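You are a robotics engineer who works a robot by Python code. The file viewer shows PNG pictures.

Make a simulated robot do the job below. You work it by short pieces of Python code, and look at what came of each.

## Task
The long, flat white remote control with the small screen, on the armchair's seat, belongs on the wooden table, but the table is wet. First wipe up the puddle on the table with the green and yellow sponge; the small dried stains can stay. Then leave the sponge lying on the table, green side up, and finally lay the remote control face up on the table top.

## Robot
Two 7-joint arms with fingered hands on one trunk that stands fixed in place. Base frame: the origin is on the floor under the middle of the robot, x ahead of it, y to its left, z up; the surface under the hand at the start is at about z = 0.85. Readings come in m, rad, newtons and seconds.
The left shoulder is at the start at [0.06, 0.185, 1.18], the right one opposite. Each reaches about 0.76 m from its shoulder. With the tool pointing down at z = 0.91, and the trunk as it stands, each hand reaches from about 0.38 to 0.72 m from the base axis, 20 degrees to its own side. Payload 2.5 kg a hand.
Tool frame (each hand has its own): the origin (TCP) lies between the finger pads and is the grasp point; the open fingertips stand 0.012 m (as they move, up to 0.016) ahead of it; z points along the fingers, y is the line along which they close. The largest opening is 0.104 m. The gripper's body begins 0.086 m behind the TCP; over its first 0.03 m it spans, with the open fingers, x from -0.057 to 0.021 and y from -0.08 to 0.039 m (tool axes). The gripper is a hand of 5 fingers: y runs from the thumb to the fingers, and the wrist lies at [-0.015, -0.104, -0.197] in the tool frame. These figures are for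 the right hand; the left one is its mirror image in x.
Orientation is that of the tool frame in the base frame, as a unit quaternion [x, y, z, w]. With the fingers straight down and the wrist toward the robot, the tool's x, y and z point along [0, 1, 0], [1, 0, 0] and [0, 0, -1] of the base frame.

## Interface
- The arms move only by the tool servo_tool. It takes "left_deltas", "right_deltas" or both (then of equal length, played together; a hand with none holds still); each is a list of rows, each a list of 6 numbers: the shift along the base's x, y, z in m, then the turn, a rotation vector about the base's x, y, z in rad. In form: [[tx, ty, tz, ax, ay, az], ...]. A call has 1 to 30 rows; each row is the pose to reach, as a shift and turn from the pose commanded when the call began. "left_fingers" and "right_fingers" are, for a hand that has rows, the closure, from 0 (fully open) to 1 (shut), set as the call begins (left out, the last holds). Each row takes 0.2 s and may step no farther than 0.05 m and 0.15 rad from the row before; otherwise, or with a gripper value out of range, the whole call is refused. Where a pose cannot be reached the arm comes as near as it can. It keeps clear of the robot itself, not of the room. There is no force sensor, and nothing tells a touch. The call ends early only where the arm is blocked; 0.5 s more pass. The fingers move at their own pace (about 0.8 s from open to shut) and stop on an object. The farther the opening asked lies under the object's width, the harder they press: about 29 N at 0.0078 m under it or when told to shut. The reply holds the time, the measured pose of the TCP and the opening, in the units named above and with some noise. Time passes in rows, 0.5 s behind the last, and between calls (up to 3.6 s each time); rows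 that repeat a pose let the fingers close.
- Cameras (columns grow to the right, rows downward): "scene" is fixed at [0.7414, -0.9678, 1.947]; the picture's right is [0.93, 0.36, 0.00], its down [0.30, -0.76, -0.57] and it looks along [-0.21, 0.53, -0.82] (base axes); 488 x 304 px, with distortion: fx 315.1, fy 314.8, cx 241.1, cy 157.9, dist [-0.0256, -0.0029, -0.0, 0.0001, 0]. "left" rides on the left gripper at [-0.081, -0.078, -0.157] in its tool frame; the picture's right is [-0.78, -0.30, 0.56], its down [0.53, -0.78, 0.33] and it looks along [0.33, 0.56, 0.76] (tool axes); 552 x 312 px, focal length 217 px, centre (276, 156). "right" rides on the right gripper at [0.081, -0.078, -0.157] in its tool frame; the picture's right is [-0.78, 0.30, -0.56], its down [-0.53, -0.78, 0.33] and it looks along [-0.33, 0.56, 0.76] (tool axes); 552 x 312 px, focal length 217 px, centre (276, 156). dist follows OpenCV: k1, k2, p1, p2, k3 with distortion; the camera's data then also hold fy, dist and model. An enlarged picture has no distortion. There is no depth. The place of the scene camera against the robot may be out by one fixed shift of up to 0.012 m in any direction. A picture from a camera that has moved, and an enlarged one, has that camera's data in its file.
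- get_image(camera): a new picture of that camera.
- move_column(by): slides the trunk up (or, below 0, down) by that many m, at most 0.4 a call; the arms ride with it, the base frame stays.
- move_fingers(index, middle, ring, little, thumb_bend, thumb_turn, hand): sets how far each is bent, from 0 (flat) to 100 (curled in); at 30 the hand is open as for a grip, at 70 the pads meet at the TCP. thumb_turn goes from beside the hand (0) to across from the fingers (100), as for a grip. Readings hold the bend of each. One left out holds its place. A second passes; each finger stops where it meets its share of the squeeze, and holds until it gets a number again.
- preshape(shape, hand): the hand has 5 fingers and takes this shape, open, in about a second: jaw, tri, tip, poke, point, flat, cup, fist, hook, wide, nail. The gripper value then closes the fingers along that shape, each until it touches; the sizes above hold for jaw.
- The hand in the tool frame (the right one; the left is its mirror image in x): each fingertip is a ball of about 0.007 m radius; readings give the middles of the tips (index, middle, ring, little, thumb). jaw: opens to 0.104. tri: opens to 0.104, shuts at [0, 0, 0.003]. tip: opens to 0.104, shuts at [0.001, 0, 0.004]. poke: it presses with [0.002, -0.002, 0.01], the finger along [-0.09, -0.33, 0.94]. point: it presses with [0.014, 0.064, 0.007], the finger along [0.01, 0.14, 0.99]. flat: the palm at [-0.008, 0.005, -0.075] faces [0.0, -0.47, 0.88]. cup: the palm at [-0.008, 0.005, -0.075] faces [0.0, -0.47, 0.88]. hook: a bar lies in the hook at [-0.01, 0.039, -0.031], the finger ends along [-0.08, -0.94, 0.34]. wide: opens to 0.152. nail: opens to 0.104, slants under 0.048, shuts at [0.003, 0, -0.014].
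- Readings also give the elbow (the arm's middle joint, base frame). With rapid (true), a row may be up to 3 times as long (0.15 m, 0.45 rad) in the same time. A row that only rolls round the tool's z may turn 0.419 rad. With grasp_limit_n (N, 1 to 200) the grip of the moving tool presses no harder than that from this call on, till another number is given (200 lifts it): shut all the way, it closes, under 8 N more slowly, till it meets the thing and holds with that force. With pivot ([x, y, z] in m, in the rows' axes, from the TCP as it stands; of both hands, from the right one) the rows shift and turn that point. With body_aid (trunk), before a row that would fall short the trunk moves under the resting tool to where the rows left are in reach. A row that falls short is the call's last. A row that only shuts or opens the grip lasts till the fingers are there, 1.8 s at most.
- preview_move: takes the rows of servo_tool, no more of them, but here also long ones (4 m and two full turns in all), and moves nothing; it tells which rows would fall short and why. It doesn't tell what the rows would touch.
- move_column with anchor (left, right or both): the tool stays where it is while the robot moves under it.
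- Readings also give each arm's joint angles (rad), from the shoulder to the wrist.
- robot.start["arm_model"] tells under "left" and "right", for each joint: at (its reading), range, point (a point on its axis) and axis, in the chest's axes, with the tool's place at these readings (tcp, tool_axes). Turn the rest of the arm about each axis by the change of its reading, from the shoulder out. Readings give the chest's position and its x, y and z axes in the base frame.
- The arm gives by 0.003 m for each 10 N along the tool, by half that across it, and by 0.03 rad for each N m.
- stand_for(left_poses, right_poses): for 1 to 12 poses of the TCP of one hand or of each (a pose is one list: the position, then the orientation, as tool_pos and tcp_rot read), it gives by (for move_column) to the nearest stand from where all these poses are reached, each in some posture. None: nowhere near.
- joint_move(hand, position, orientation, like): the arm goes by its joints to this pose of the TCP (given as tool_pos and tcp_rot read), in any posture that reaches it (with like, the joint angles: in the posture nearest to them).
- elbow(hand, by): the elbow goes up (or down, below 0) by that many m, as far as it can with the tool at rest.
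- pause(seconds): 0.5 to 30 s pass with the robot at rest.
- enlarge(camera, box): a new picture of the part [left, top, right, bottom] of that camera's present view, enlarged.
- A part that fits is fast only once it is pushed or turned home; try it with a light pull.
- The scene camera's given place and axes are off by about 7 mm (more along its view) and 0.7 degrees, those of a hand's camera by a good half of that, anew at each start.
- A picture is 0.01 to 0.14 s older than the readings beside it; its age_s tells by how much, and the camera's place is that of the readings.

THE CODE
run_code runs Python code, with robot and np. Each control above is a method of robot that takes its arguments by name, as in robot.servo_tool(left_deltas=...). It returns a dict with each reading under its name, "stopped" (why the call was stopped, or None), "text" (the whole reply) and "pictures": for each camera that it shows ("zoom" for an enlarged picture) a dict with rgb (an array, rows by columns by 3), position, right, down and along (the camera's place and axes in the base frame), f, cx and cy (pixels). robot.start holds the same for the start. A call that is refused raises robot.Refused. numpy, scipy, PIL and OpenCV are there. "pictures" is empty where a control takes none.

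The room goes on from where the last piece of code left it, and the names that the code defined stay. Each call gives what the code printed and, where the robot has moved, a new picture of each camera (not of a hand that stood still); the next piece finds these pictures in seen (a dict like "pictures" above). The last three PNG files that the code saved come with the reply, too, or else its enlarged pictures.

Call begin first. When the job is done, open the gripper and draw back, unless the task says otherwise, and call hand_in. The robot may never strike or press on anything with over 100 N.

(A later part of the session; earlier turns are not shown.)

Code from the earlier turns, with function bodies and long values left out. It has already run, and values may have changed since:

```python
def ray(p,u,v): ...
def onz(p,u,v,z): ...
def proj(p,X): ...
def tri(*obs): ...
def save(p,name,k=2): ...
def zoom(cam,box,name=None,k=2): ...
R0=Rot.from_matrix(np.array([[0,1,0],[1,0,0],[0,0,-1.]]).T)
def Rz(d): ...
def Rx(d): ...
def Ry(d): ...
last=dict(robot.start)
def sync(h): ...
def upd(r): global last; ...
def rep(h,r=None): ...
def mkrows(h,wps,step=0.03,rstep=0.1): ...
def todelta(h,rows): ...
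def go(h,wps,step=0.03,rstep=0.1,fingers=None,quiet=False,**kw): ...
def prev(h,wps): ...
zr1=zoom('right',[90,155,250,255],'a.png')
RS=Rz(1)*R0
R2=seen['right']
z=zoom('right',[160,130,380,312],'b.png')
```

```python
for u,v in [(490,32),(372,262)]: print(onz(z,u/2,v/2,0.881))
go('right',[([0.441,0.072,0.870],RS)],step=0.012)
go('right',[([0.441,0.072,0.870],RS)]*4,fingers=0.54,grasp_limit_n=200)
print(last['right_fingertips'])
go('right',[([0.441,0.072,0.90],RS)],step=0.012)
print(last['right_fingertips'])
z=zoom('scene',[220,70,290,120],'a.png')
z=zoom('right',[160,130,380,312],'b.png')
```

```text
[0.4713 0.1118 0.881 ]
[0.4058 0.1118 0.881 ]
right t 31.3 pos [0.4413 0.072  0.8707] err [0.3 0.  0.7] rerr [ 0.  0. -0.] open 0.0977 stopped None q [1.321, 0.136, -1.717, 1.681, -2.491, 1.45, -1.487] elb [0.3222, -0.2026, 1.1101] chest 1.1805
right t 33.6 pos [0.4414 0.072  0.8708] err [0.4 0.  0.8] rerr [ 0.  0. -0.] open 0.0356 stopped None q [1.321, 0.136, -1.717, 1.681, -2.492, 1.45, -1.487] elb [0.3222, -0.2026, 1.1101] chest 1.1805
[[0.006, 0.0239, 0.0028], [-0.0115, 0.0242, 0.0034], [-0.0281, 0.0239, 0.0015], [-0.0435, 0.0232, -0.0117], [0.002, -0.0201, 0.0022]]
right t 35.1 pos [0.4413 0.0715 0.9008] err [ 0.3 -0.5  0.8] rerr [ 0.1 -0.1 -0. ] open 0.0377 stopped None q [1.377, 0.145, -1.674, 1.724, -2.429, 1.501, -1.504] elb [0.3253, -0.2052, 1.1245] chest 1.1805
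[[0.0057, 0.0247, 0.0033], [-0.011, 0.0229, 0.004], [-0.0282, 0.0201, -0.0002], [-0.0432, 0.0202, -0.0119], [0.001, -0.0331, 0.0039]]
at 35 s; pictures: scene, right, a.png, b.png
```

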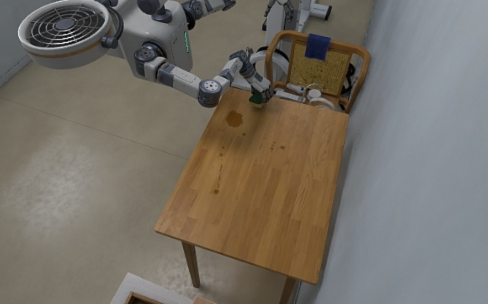

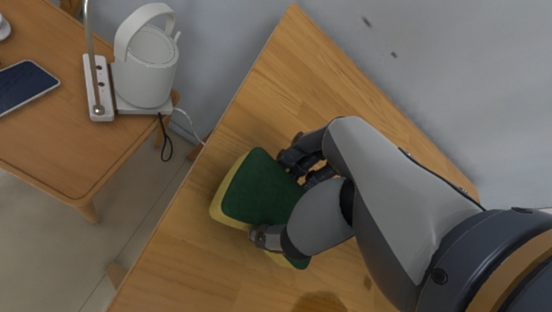

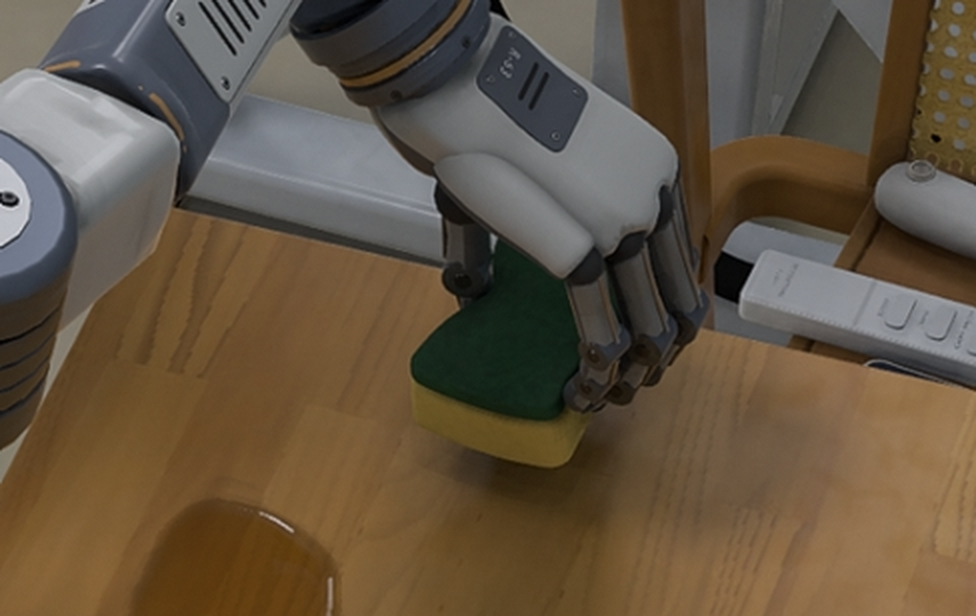

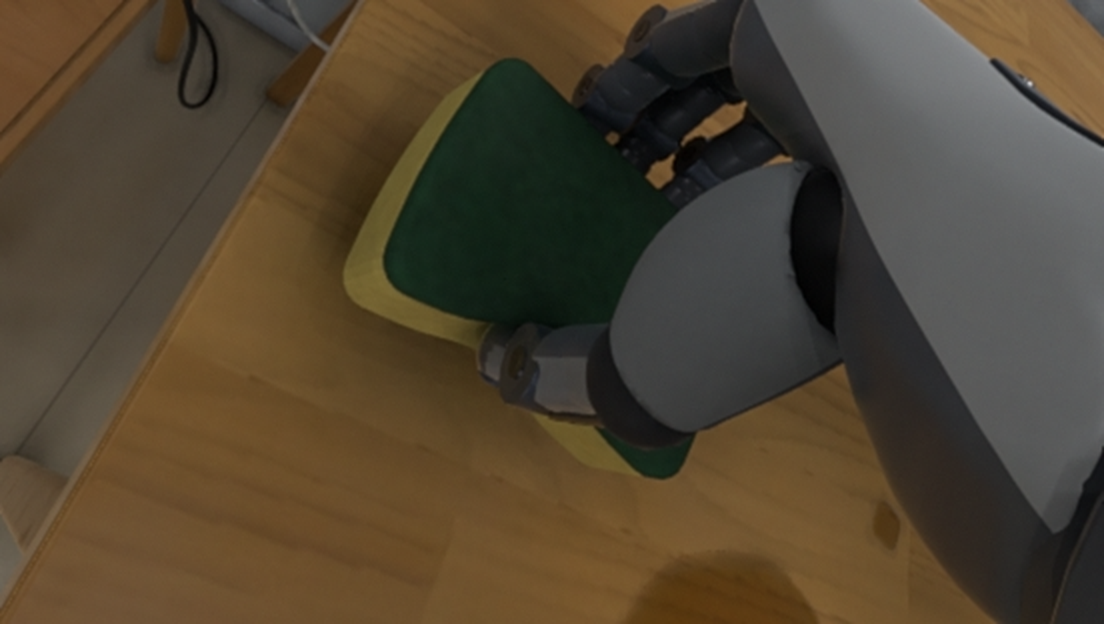

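```python
go('right',[([0.352,0.045,0.90],RS),([0.352,0.045,0.867],RS)],step=0.015)
z=zoom('scene',[205,80,285,140],'a.png')
go('right',[([0.352,-0.06,0.867],RS)],step=0.007)
print(last['right_fingertips'])
z=zoom('right',[160,130,380,312],'b.png')
go('right',[([0.352,-0.14,0.867],RS)],step=0.007)
print(last['right_fingertips'])
z=zoom('right',[60,130,380,312],'c.png')
```

```text
right t 37.4 pos [0.3524 0.0435 0.8693] err [ 0.4 -1.5  2.3] rerr [ 0.  -0.2 -0. ] open 0.0374 stopped None q [1.293, 0.209, -1.789, 2.068, -2.557, 1.679, -1.251] elb [0.3145, -0.2221, 1.099] chest 1.1776
right t 40.9 pos [ 0.3525 -0.0607  0.8681] err [ 0.5 -0.7  1.1] rerr [ 0.1 -0.1 -0. ] open 0.0374 stopped None q [1.351, 0.635, -1.888, 2.339, -2.651, 1.531, -1.311] elb [0.2816, -0.331, 1.1211] chest 1.1775
[[0.0058, 0.0263, 0.0057], [-0.011, 0.0229, 0.004], [-0.0282, 0.0201, -0.0002], [-0.0432, 0.0202, -0.0119], [0.0022, -0.0328, 0.0029]]
right t 43.7 pos [ 0.3524 -0.1394  0.8669] err [ 0.4  0.6 -0.1] rerr [ 0.  0. -0.] open 0.0374 stopped None q [1.396, 1.011, -1.965, 2.436, -2.726, 1.314, -1.47] elb [0.2143, -0.4045, 1.145] chest 1.1775
[[0.0058, 0.0263, 0.0057], [-0.011, 0.0229, 0.004], [-0.0282, 0.0201, -0.0002], [-0.0432, 0.0202, -0.0119], [0.0022, -0.0328, 0.0029]]
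at 44 s; pictures: scene, right, a.png, b.png, c.png
```

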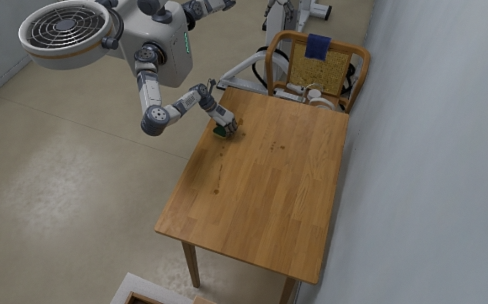

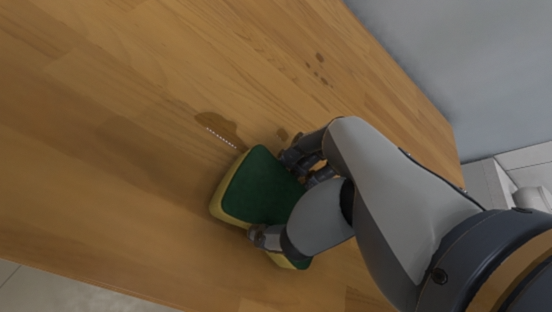

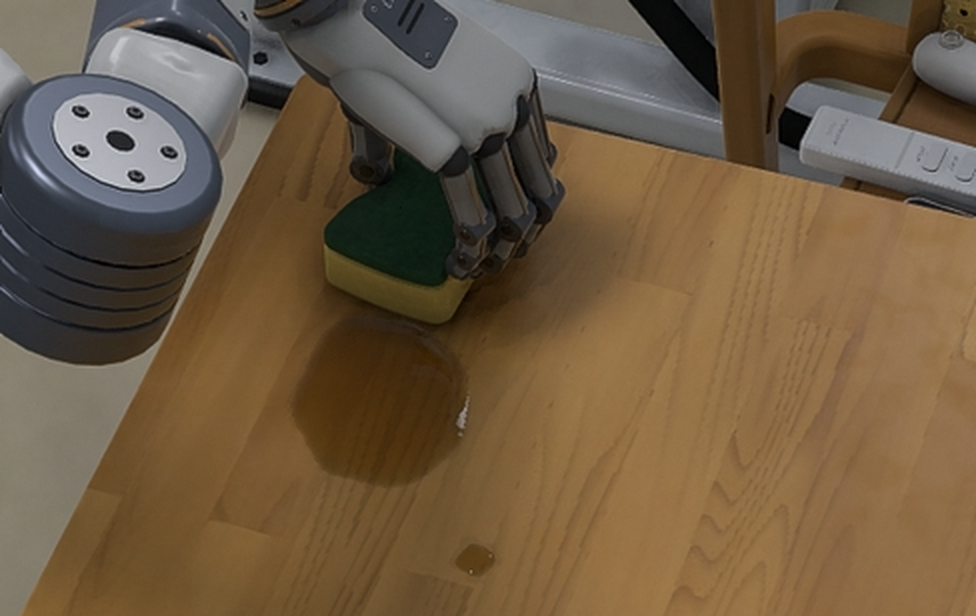

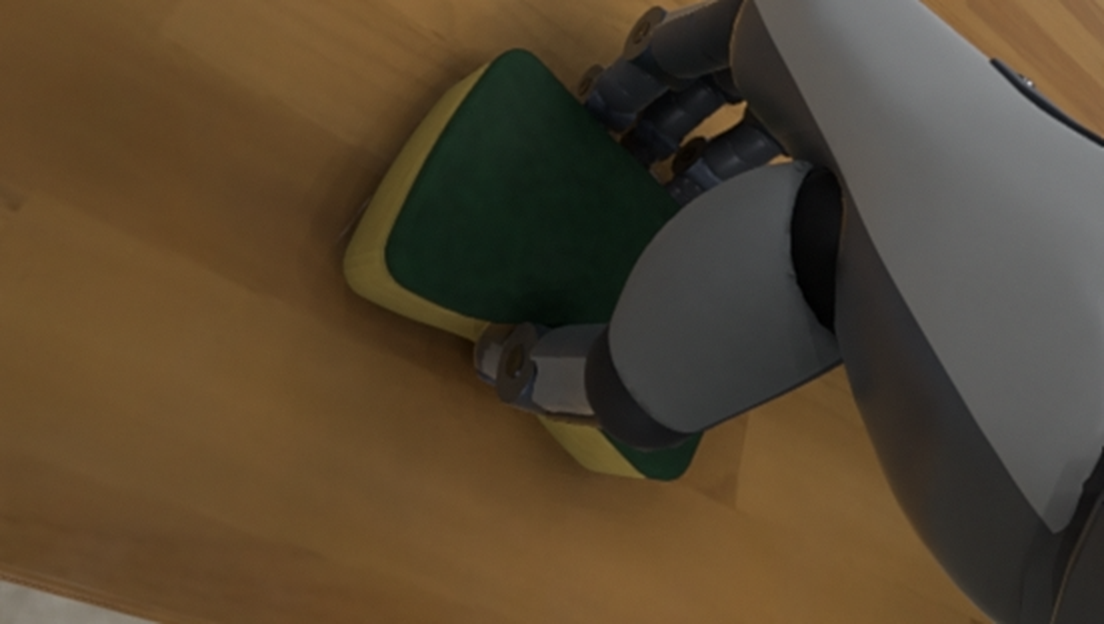

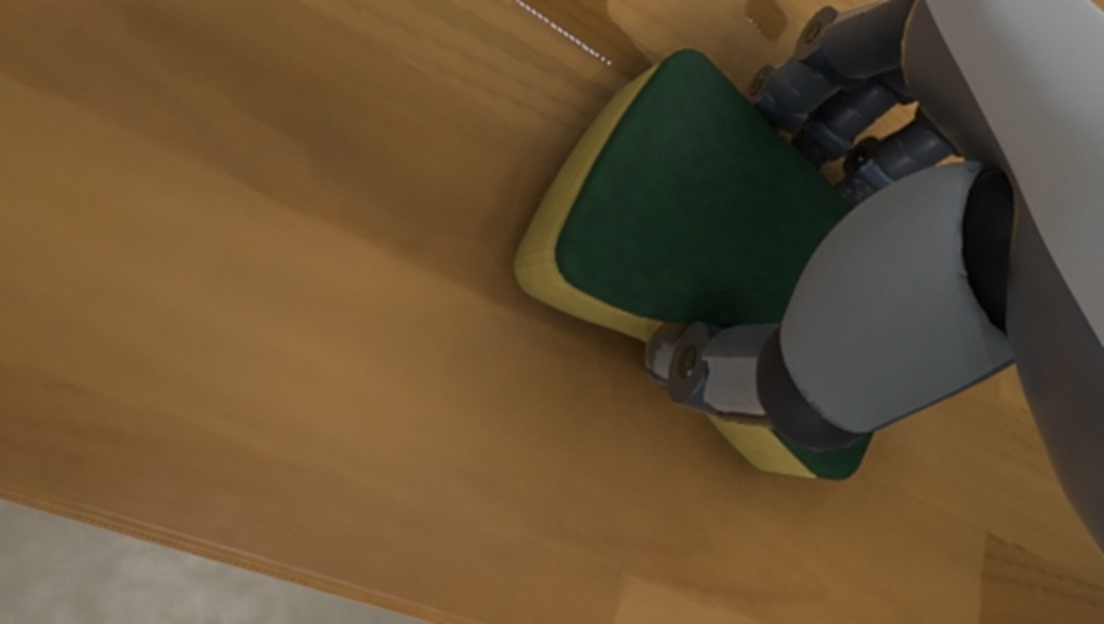

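```python
go('right',[([0.352,-0.16,0.867],RS),([0.395,-0.16,0.867],RS),([0.395,0.03,0.867],RS)],step=0.007)
print(last['right_fingertips'])
go('right',[([0.395,0.03,0.90],RS),([0.43,0.07,0.93],RS)],step=0.015)
z=zoom('scene',[195,90,285,165],'a.png')
```

```text
right t 51.9 pos [0.3956 0.0293 0.8673] err [ 0.6 -0.7  0.3] rerr [-0.2 -0.  -0. ] open 0.0378 stopped None q [1.349, 0.283, -1.803, 1.974, -2.524, 1.524, -1.339] elb [0.317, -0.2413, 1.1174] chest 1.18
[[0.0068, 0.0249, 0.0047], [-0.011, 0.0229, 0.004], [-0.0282, 0.0201, -0.0002], [-0.0432, 0.0202, -0.0119], [0.0013, -0.034, 0.0034]]
right t 54.0 pos [0.4303 0.0684 0.9302] err [ 0.3 -1.6  0.2] rerr [-0.2 -0.  -0. ] open 0.0378 stopped None q [1.471, 0.155, -1.665, 1.801, -2.335, 1.546, -1.468] elb [0.328, -0.2064, 1.151] chest 1.18
at 54 s; pictures: scene, right, a.png
```

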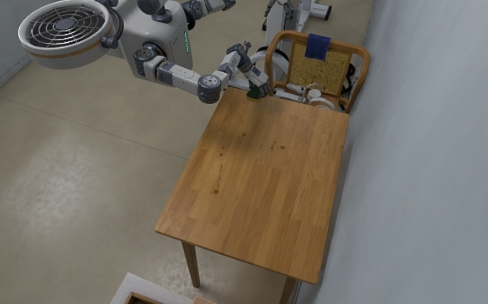

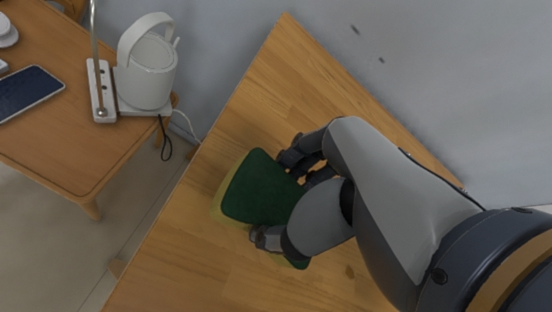

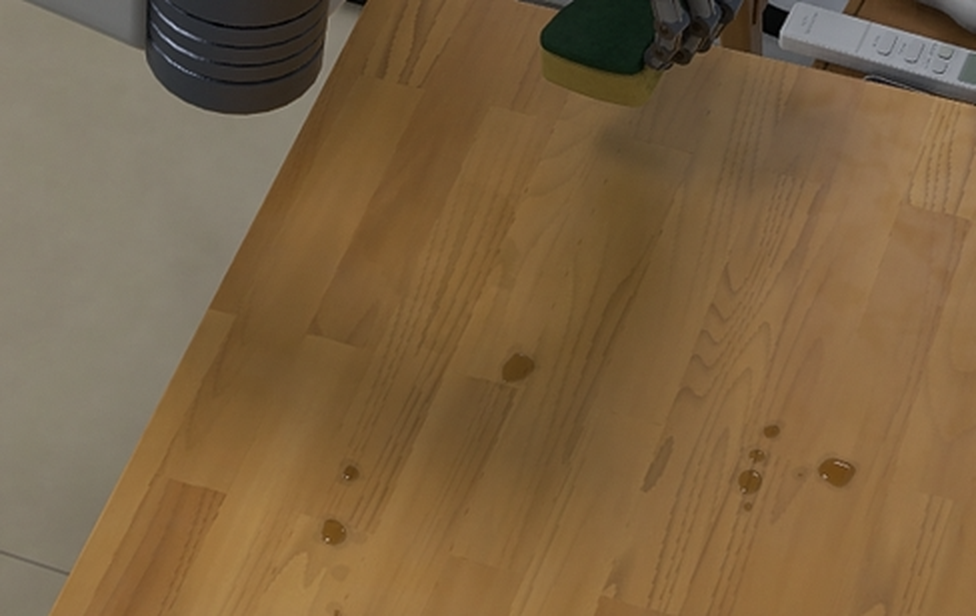

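```python
zA=z
for u,v in [(517,367),(350,472),(333,531),(771,431),(757,456),(750,482),(836,472)]: print(onz(zA,u/2,v/2,0.85))
go('right',[([0.335,0.02,0.90],RS),([0.335,0.02,0.867],RS)],step=0.02)
go('right',[([0.335,-0.135,0.867],RS),([0.372,-0.135,0.867],RS),([0.372,0.02,0.867],RS),([0.405,0.02,0.867],RS),([0.405,-0.14,0.867],RS),([0.44,-0.16,0.867],RS),([0.44,-0.03,0.867],RS)],step=0.009)
print(last['right_fingertips'])
go('right',[([0.44,-0.03,0.90],RS),([0.46,0.07,0.95],RS)],step=0.015)
z=zoom('scene',[195,90,285,165],'a.png')
z=zoom('scene',[170,130,300,220],'b.png')
```

```text
[ 0.4285 -0.133   0.85  ]
[ 0.3716 -0.2318  0.85  ]
[ 0.3784 -0.2704  0.85  ]
[ 0.5712 -0.1248  0.85  ]
[ 0.5694 -0.1436  0.85  ]
[ 0.5712 -0.1613  0.85  ]
[ 0.6117 -0.1385  0.85  ]
right t 56.0 pos [0.3347 0.0203 0.8693] err [-0.3  0.3  2.3] rerr [-0.1 -0.1 -0. ] open 0.0378 stopped None q [1.381, 0.257, -1.908, 2.189, -2.538, 1.653, -1.124] elb [0.3197, -0.2349, 1.1235] chest 1.1801
right t 73.7 pos [ 0.4406 -0.0311  0.8687] err [ 0.6 -1.1  1.7] rerr [-0.2 -0.  -0. ] open 0.0378 stopped None q [1.485, 0.468, -1.937, 1.948, -2.482, 1.269, -1.401] elb [0.3079, -0.2916, 1.157] chest 1.1859
[[0.0068, 0.0249, 0.0047], [-0.011, 0.0229, 0.004], [-0.0282, 0.0201, -0.0002], [-0.0432, 0.0202, -0.0119], [0.0006, -0.033, 0.0033]]
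right t 76.3 pos [0.4596 0.0696 0.9493] err [-0.4 -0.4 -0.7] rerr [-0.1  0.1 -0. ] open 0.0378 stopped None q [1.618, 0.136, -1.756, 1.691, -2.201, 1.403, -1.494] elb [0.3273, -0.2021, 1.1932] chest 1.1859
at 76 s; pictures: scene, right, a.png, b.png
```

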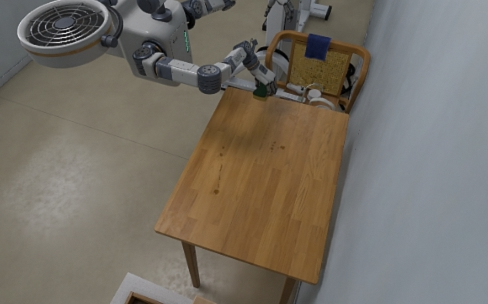

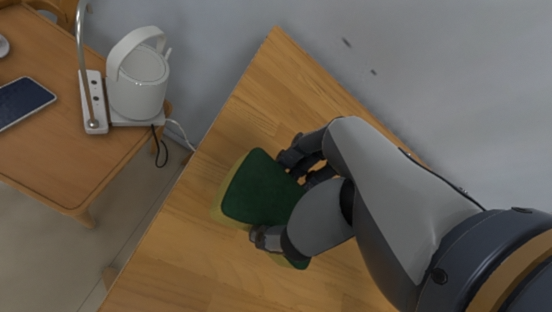

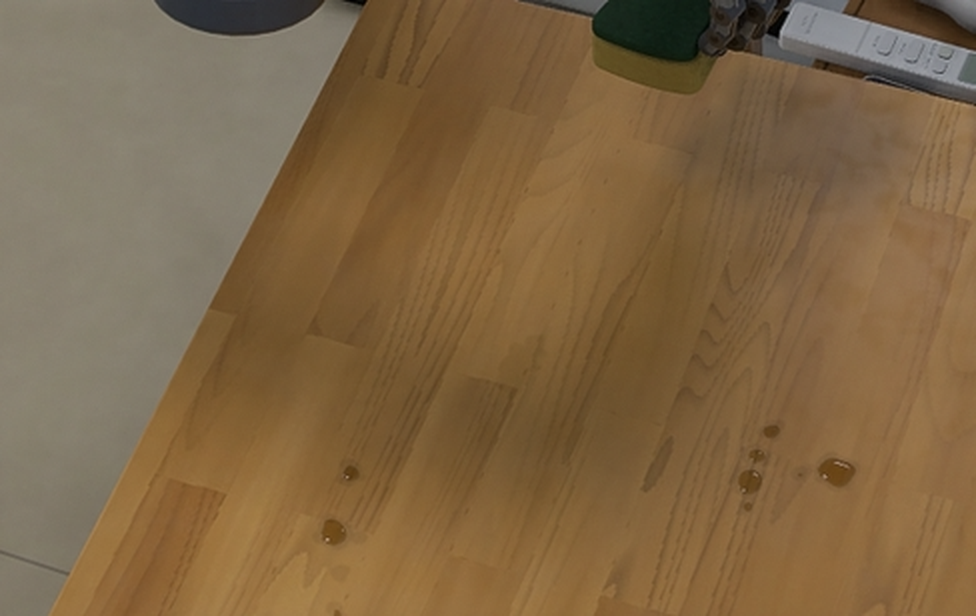

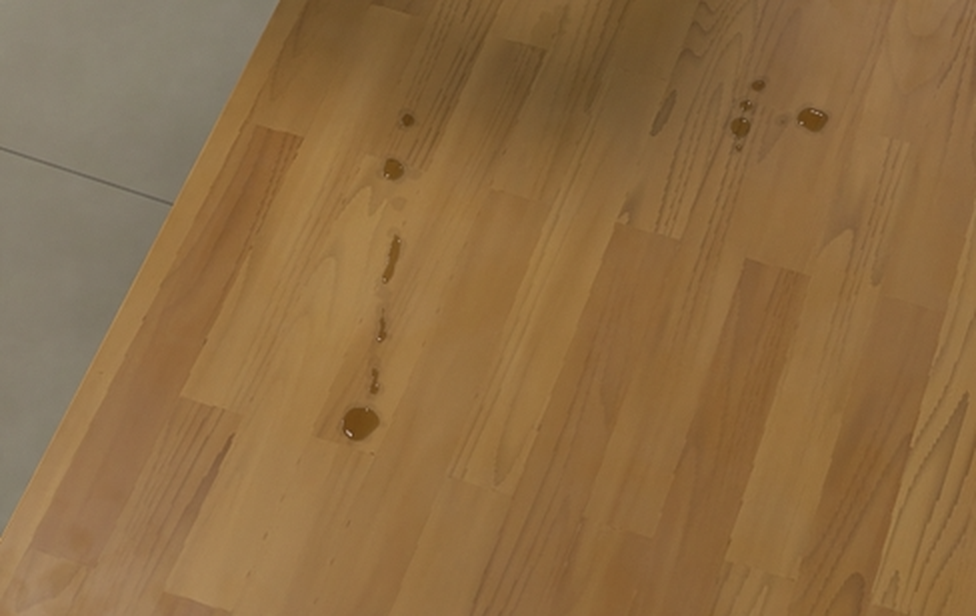

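```python
zB=z
for u,v in [(407,120),(393,168),(392,260),(381,330),(375,382),(360,423),(813,120),(740,127),(758,85)]: print(onz(zB,u/2,v/2,0.85))
z=zoom('scene',[140,180,350,295],'a.png')
z=zoom('scene',[240,90,370,190],'b.png')
prev('right',[([0.38,-0.17,0.90],RS),([0.38,-0.17,0.867],RS),([0.39,-0.3,0.867],RS),([0.43,-0.47,0.867],RS),([0.43,-0.47,0.9],RS),([0.59,-0.2,0.9],RS),([0.59,-0.2,0.867],RS),([0.61,-0.08,0.867],RS)])
```

```text
[ 0.3719 -0.2326  0.85  ]
[ 0.3784 -0.2703  0.85  ]
[ 0.405  -0.3335  0.85  ]
[ 0.4186 -0.3815  0.85  ]
[ 0.4295 -0.4153  0.85  ]
[ 0.4323 -0.4434  0.85  ]
[ 0.6124 -0.1391  0.85  ]
[ 0.5709 -0.1612  0.85  ]
[ 0.5713 -0.125   0.85  ]
right hand would fall short: row 4, 5 (row 4: joint 7 at its end (1 is at the shoulder); short by 0.033 m and 0.0 rad; another posture of the arm reaches the last pose; with body_aid the robot looks for a place from which the rows are in reach)
right fingertips at the last pose, as now bent (base frame): [[0.635, -0.074, 0.862], [0.634, -0.091, 0.863], [0.631, -0.109, 0.867], [0.631, -0.124, 0.879], [0.576, -0.08, 0.864]]
at 76 s; pictures: scene, a.png, b.png
```

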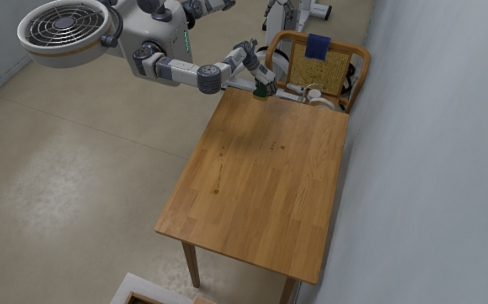

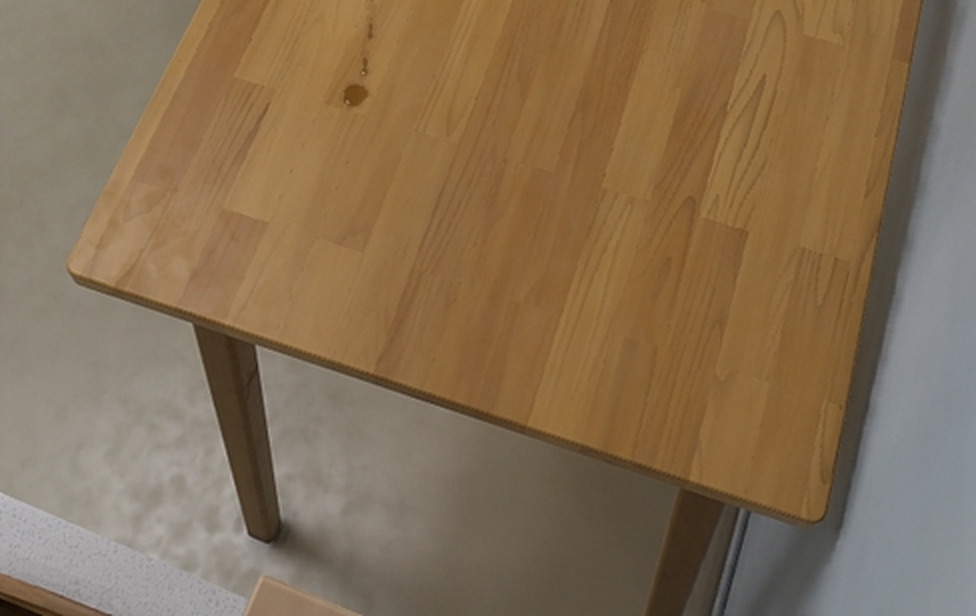

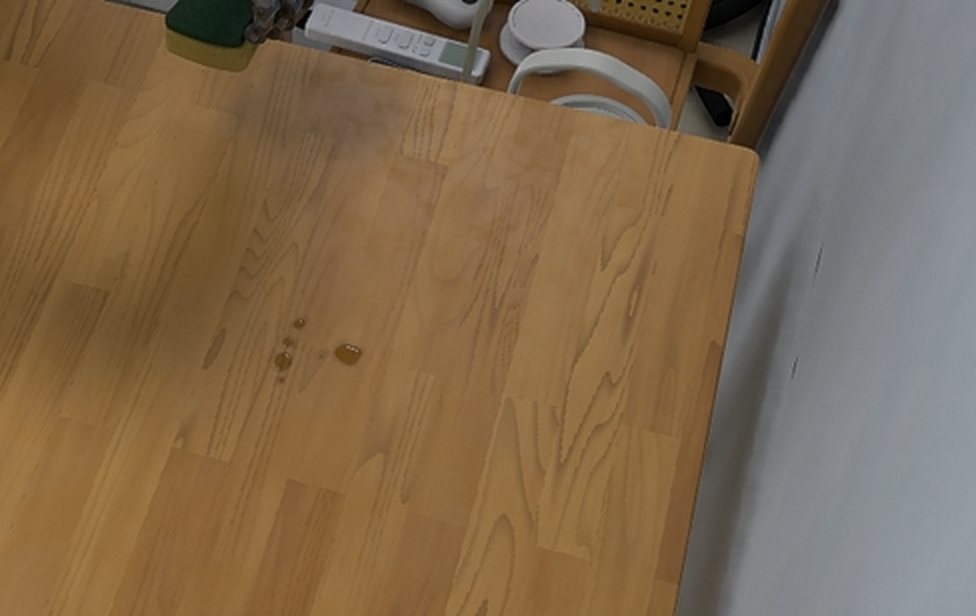

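```python
for yaw in (-20,-35,15):
    Q=Rz(yaw)*R0
    print(yaw);prev('right',[([0.595,-0.06,0.90],RS),([0.595,-0.06,0.867],RS),([0.595,-0.2,0.867],RS),([0.595,-0.2,0.9],RS),([0.38,-0.18,0.90],RS),([0.38,-0.18,0.867],RS),([0.39,-0.28,0.867],Q),([0.44,-0.46,0.867],Q),([0.44,-0.46,0.9],Q)])
```

```text
-20
every row is in reach
right fingertips at the last pose, as now bent (base frame): [[0.466, -0.464, 0.895], [0.458, -0.479, 0.896], [0.45, -0.494, 0.9], [0.444, -0.508, 0.912], [0.409, -0.448, 0.897]]
-35
every row is in reach
right fingertips at the last pose, as now bent (base frame): [[0.464, -0.47, 0.895], [0.453, -0.483, 0.896], [0.441, -0.495, 0.9], [0.432, -0.508, 0.912], [0.413, -0.441, 0.897]]
15
right hand would fall short: row 8, 9 (row 8: joint 3, 7 at its end (1 is at the shoulder); short by 0.106 m and 0.0 rad; another posture of the arm reaches the last pose; with body_aid the robot looks for a place from which the rows are in reach)
right fingertips at the last pose, as now bent (base frame): [[0.463, -0.449, 0.895], [0.465, -0.466, 0.896], [0.467, -0.483, 0.9], [0.471, -0.497, 0.912], [0.407, -0.469, 0.897]]
at 76 s; pictures: scene
```

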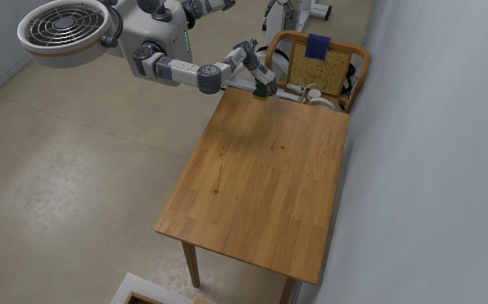

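```python
Q=Rz(-20)*R0
go('right',[([0.587,-0.06,0.90],RS),([0.587,-0.06,0.867],RS)],step=0.02)
go('right',[([0.587,-0.20,0.867],RS),([0.607,-0.20,0.867],RS),([0.607,-0.08,0.867],RS)],step=0.008)
go('right',[([0.607,-0.08,0.90],RS),([0.38,-0.17,0.90],RS),([0.38,-0.17,0.867],RS)],step=0.02)
go('right',[([0.387,-0.27,0.867],Q),([0.445,-0.46,0.867],Q),([0.387,-0.27,0.867],Q),([0.38,-0.2,0.867],RS),([0.43,-0.16,0.867],RS),([0.43,-0.08,0.867],RS)],step=0.009)
print(last['right_fingertips'])
go('right',[([0.43,-0.08,0.90],RS),([0.46,0.07,0.95],RS)],step=0.02)
z=zoom('scene',[195,90,305,165],'a.png')
z=zoom('scene',[170,130,300,220],'b.png')
```

```text
right t 79.1 pos [ 0.5868 -0.0605  0.869 ] err [-0.2 -0.5  2. ] rerr [-0.2 -0.2  0.1] open 0.0378 stopped None q [1.456, 0.353, -1.84, 1.253, -2.22, 0.913, -1.929] elb [0.3144, -0.2592, 1.149] chest 1.186
right t 87.3 pos [ 0.6067 -0.0806  0.8668] err [-0.3 -0.6 -0.2] rerr [-0.1  0.1 -0. ] open 0.0377 stopped None q [1.468, 0.349, -1.869, 1.145, -2.131, 0.838, -2.033] elb [0.3174, -0.2589, 1.1487] chest 1.1852
right t 91.0 pos [ 0.3794 -0.171   0.8678] err [-0.6 -1.   0.8] rerr [-0.1 -0.1 -0. ] open 0.0381 stopped None q [1.433, 1.094, -2.004, 2.318, -2.712, 1.133, -1.564] elb [0.1979, -0.4163, 1.1617] chest 1.1899
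right t 108.9 pos [ 0.43   -0.0818  0.868 ] err [ 0.  -1.8  1. ] rerr [-0.1 -0.1 -0.2] open 0.038 stopped None q [1.372, 0.684, -1.852, 2.054, -2.583, 1.264, -1.515] elb [0.2785, -0.3388, 1.1459] chest 1.1923
[[0.0068, 0.0249, 0.0047], [-0.011, 0.0229, 0.004], [-0.0282, 0.0201, -0.0002], [-0.0432, 0.0202, -0.0119], [0.0008, -0.0346, 0.003]]
right t 111.4 pos [0.4603 0.0696 0.9507] err [ 0.3 -0.4  0.7] rerr [-0.1 -0.1 -0.2] open 0.038 stopped None q [1.513, 0.148, -1.669, 1.686, -2.288, 1.468, -1.546] elb [0.3283, -0.2037, 1.1759] chest 1.1923
at 111 s; pictures: scene, a.png, b.png
```

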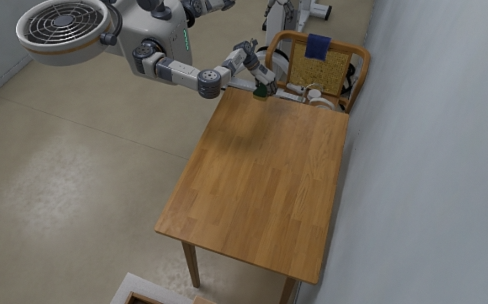

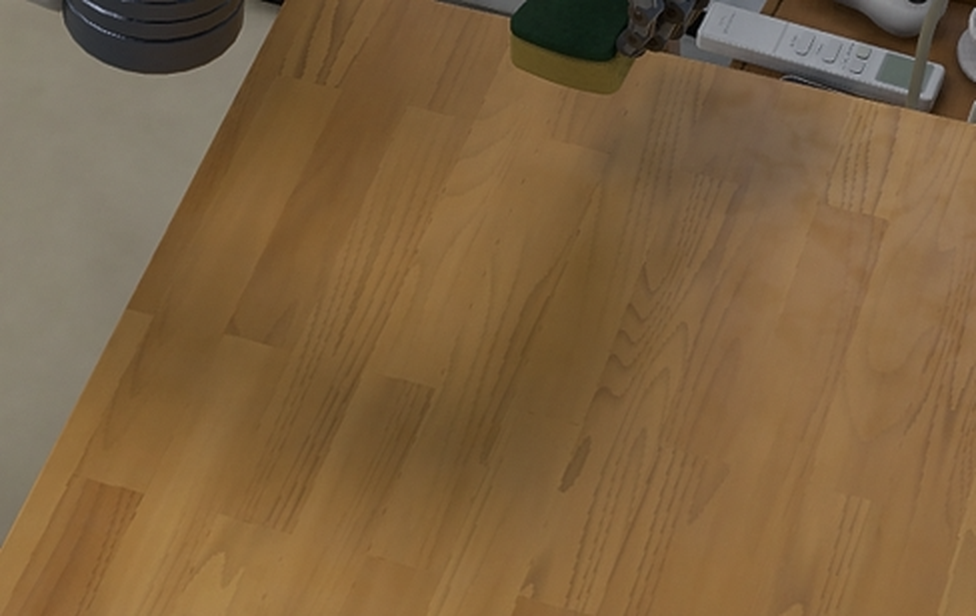

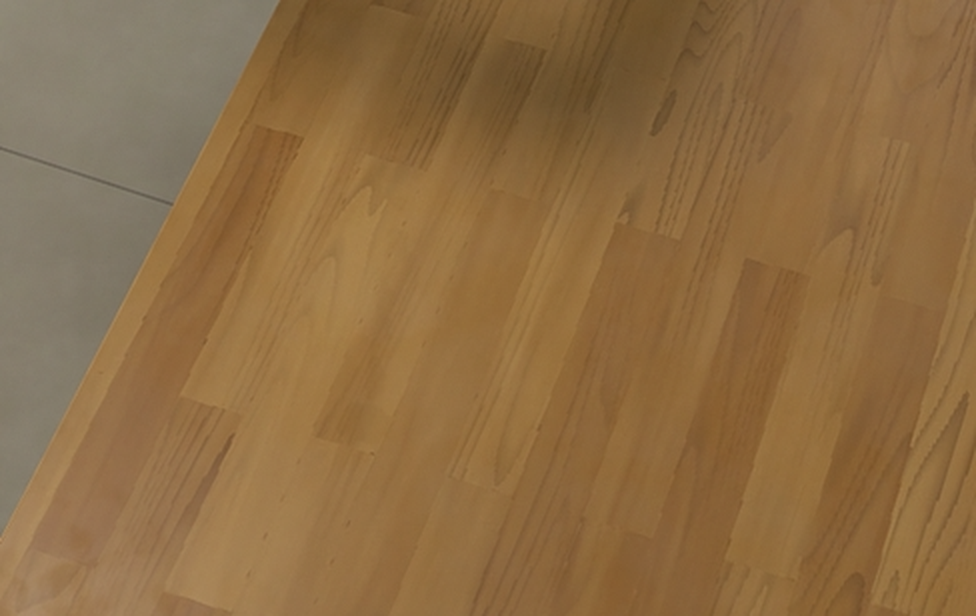

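```python
go('right',[([0.36,-0.19,0.93],RS)],step=0.03)
p=robot.get_image(camera='right')['pictures']['right']
print(proj(p,[0.36,-0.06,0.85]),proj(p,[0.31,-0.01,0.85]),proj(p,[0.41,-0.11,0.85]))
z=zoom('right',[40,70,290,270],'a.png')
z=zoom('scene',[210,85,290,135],'b.png')
```

```text
right t 113.9 pos [ 0.359  -0.19    0.9299] err [-1.   0.  -0.1] rerr [ 0.  0. -0.] open 0.038 stopped None q [1.494, 1.3, -1.834, 2.494, -2.501, 1.206, -1.754] elb [0.1487, -0.4415, 1.1816] chest 1.1923
[125.7821 145.7511] [ 14.799  157.3068] [198.0373 138.2279]
at 114 s; pictures: scene, right, a.png, b.png
```

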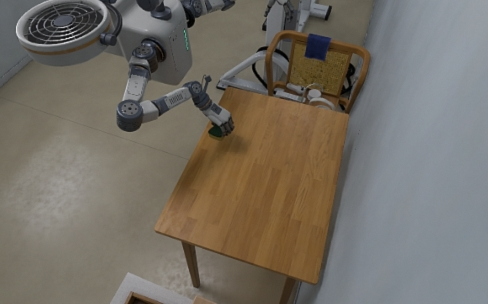

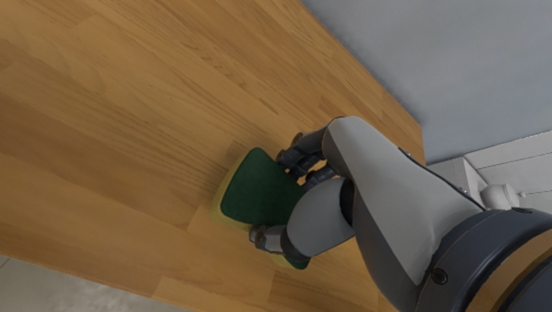

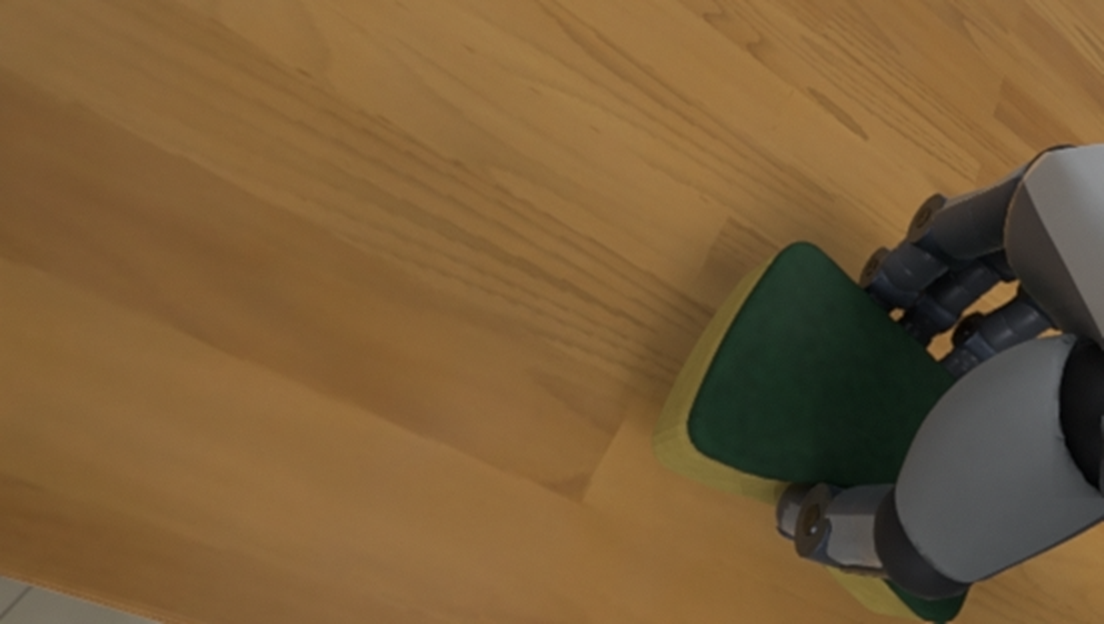

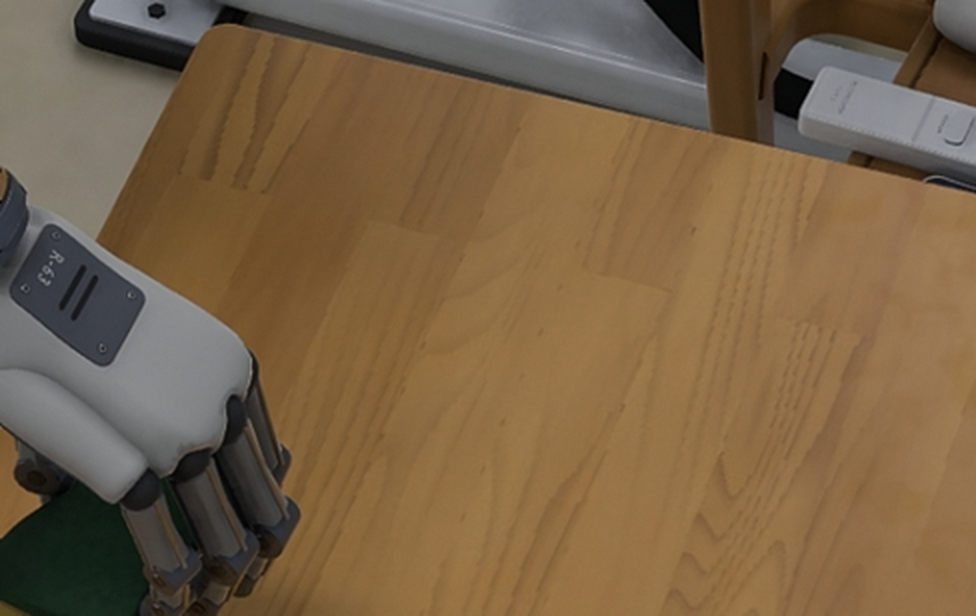

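```python
go('right',[([0.50,-0.25,0.91],RS),([0.50,-0.25,0.885],RS)],step=0.03)
go('right',[([0.50,-0.25,0.870],RS)],step=0.006)
go('right',[([0.50,-0.25,0.870],RS)]*2,fingers=0.35)
go('right',[([0.50,-0.25,0.870],RS)]*3,fingers=0.0)
go('right',[([0.50,-0.25,0.93],RS),([0.47,-0.27,1.02],RS)],step=0.02)
z=zoom('scene',[200,120,300,190],'b.png')
```

```text
right t 115.7 pos [ 0.4994 -0.2508  0.8854] err [-0.6 -0.8  0.4] rerr [ 0.  0. -0.] open 0.038 stopped None q [1.436, 1.086, -1.819, 1.785, -2.299, 0.801, -2.107] elb [0.2005, -0.4171, 1.1721] chest 1.1971
right t 116.6 pos [ 0.5005 -0.2509  0.8712] err [ 0.5 -0.9  1.2] rerr [-0.1 -0.1 -0.2] open 0.038 stopped None q [1.401, 1.07, -1.822, 1.756, -2.335, 0.771, -2.08] elb [0.2014, -0.4121, 1.1664] chest 1.1971
right t 118.0 pos [ 0.5003 -0.251   0.8709] err [ 0.3 -1.   0.9] rerr [-0.1 -0.1 -0.2] open 0.0672 stopped None q [1.401, 1.07, -1.824, 1.758, -2.337, 0.771, -2.08] elb [0.2014, -0.4121, 1.1664] chest 1.197
right t 119.2 pos [ 0.5004 -0.251   0.871 ] err [ 0.4 -1.   1. ] rerr [-0.1 -0.1 -0.2] open 0.0988 stopped None q [1.401, 1.07, -1.824, 1.758, -2.337, 0.771, -2.08] elb [0.2014, -0.4121, 1.1664] chest 1.197
right t 121.3 pos [ 0.4707 -0.2725  1.0203] err [ 0.7 -2.5  0.3] rerr [ 0.   0.  -0.2] open 0.0988 stopped None q [1.691, 1.292, -1.653, 1.99, -1.967, 1.098, -2.358] elb [0.1515, -0.4376, 1.2136] chest 1.2024
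at 121 s; pictures: scene, right, b.png
```

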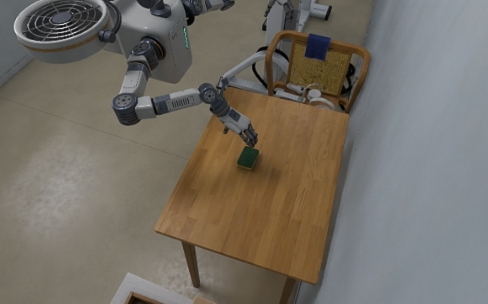

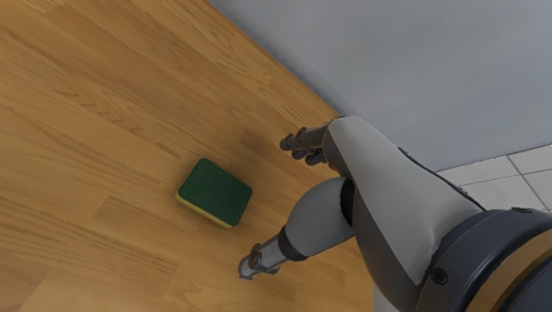

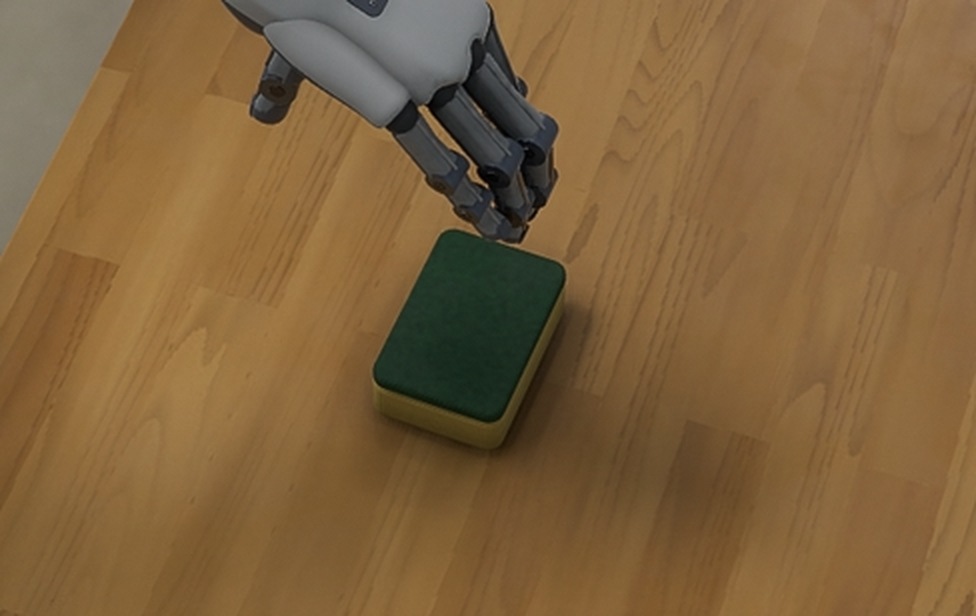

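```python
zc=zoom('scene',[180,0,380,125],'a.png')
go('left',[([0.36,0.50,1.08],Rz(35)*R0)])
L2=robot.get_image(camera='left')['pictures']['left'];save(L2,'b.png')
```

```text
left t 123.1 pos [0.3631 0.5005 1.079 ] err [ 3.1  0.5 -1. ] rerr [-0.1 -0.4  0.2] open 0.1037 stopped None q [0.075, 1.105, 0.684, 1.871, 0.848, -1.808, 0.417] elb [0.0859, 0.431, 1.0924] chest 1.2021
at 123 s; pictures: scene, left, a.png, b.png
```

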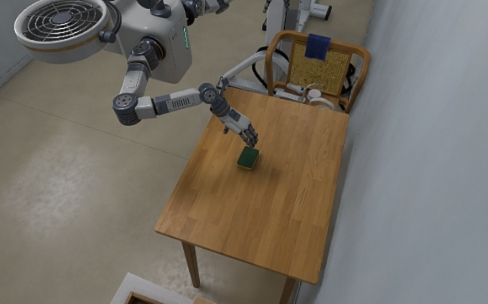

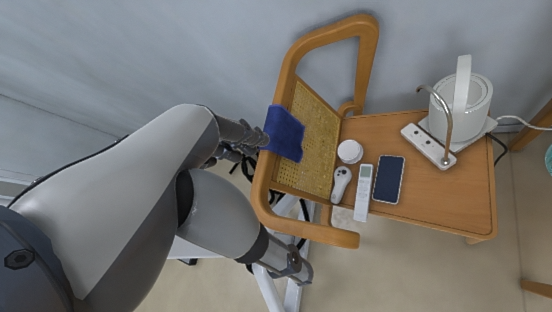

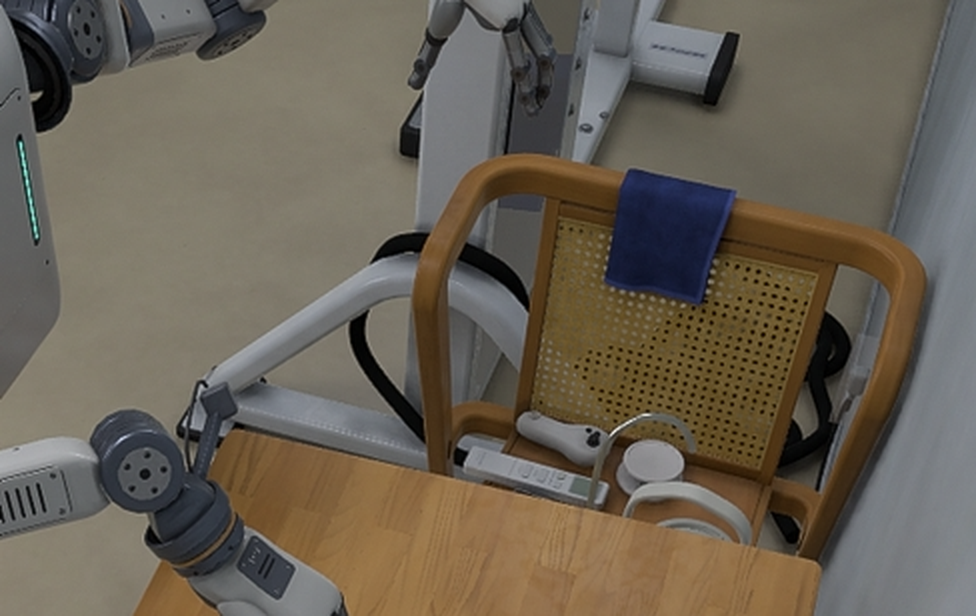

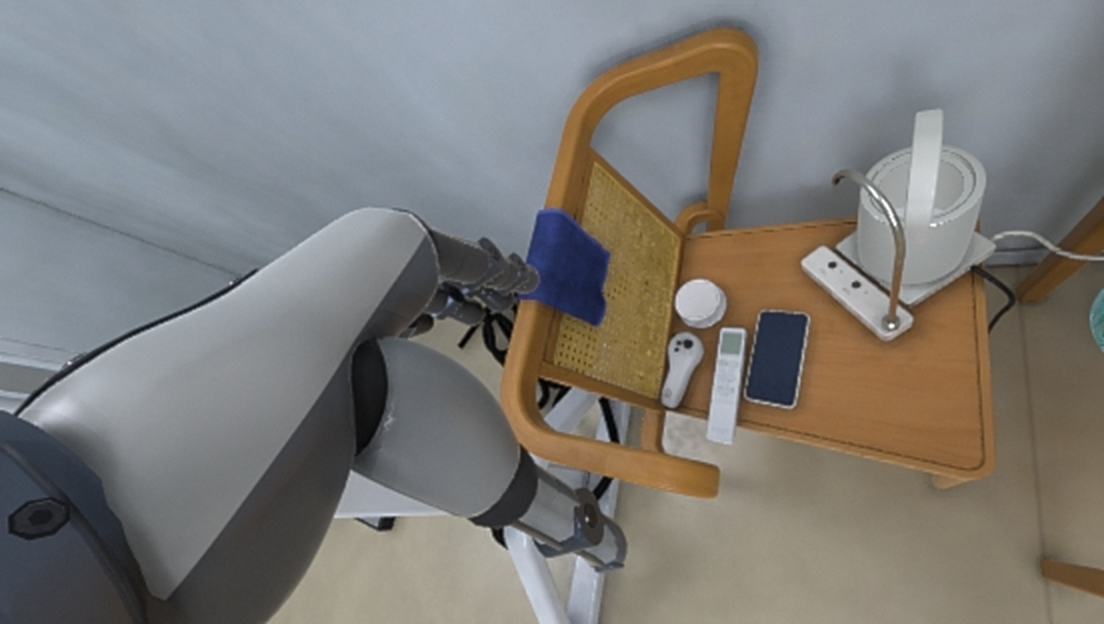

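```python
z2=zoom('left',[240,120,430,260],'a.png')
go('left',[([0.50,0.52,1.02],Rz(35)*R0)])
L3=robot.get_image(camera='left')['pictures']['left'];save(L3,'b.png')
z3=zoom('left',[250,150,470,312],'c.png')
```

```text
left t 124.7 pos [0.5016 0.5205 1.0211] err [1.6 0.5 1.1] rerr [-0.1 -0.1  0.1] open 0.1037 stopped None q [0.784, 1.019, -0.188, 1.265, 0.686, -1.431, 0.387] elb [0.1765, 0.4147, 1.1128] chest 1.2021
at 125 s; pictures: scene, left, a.png, b.png, c.png
```

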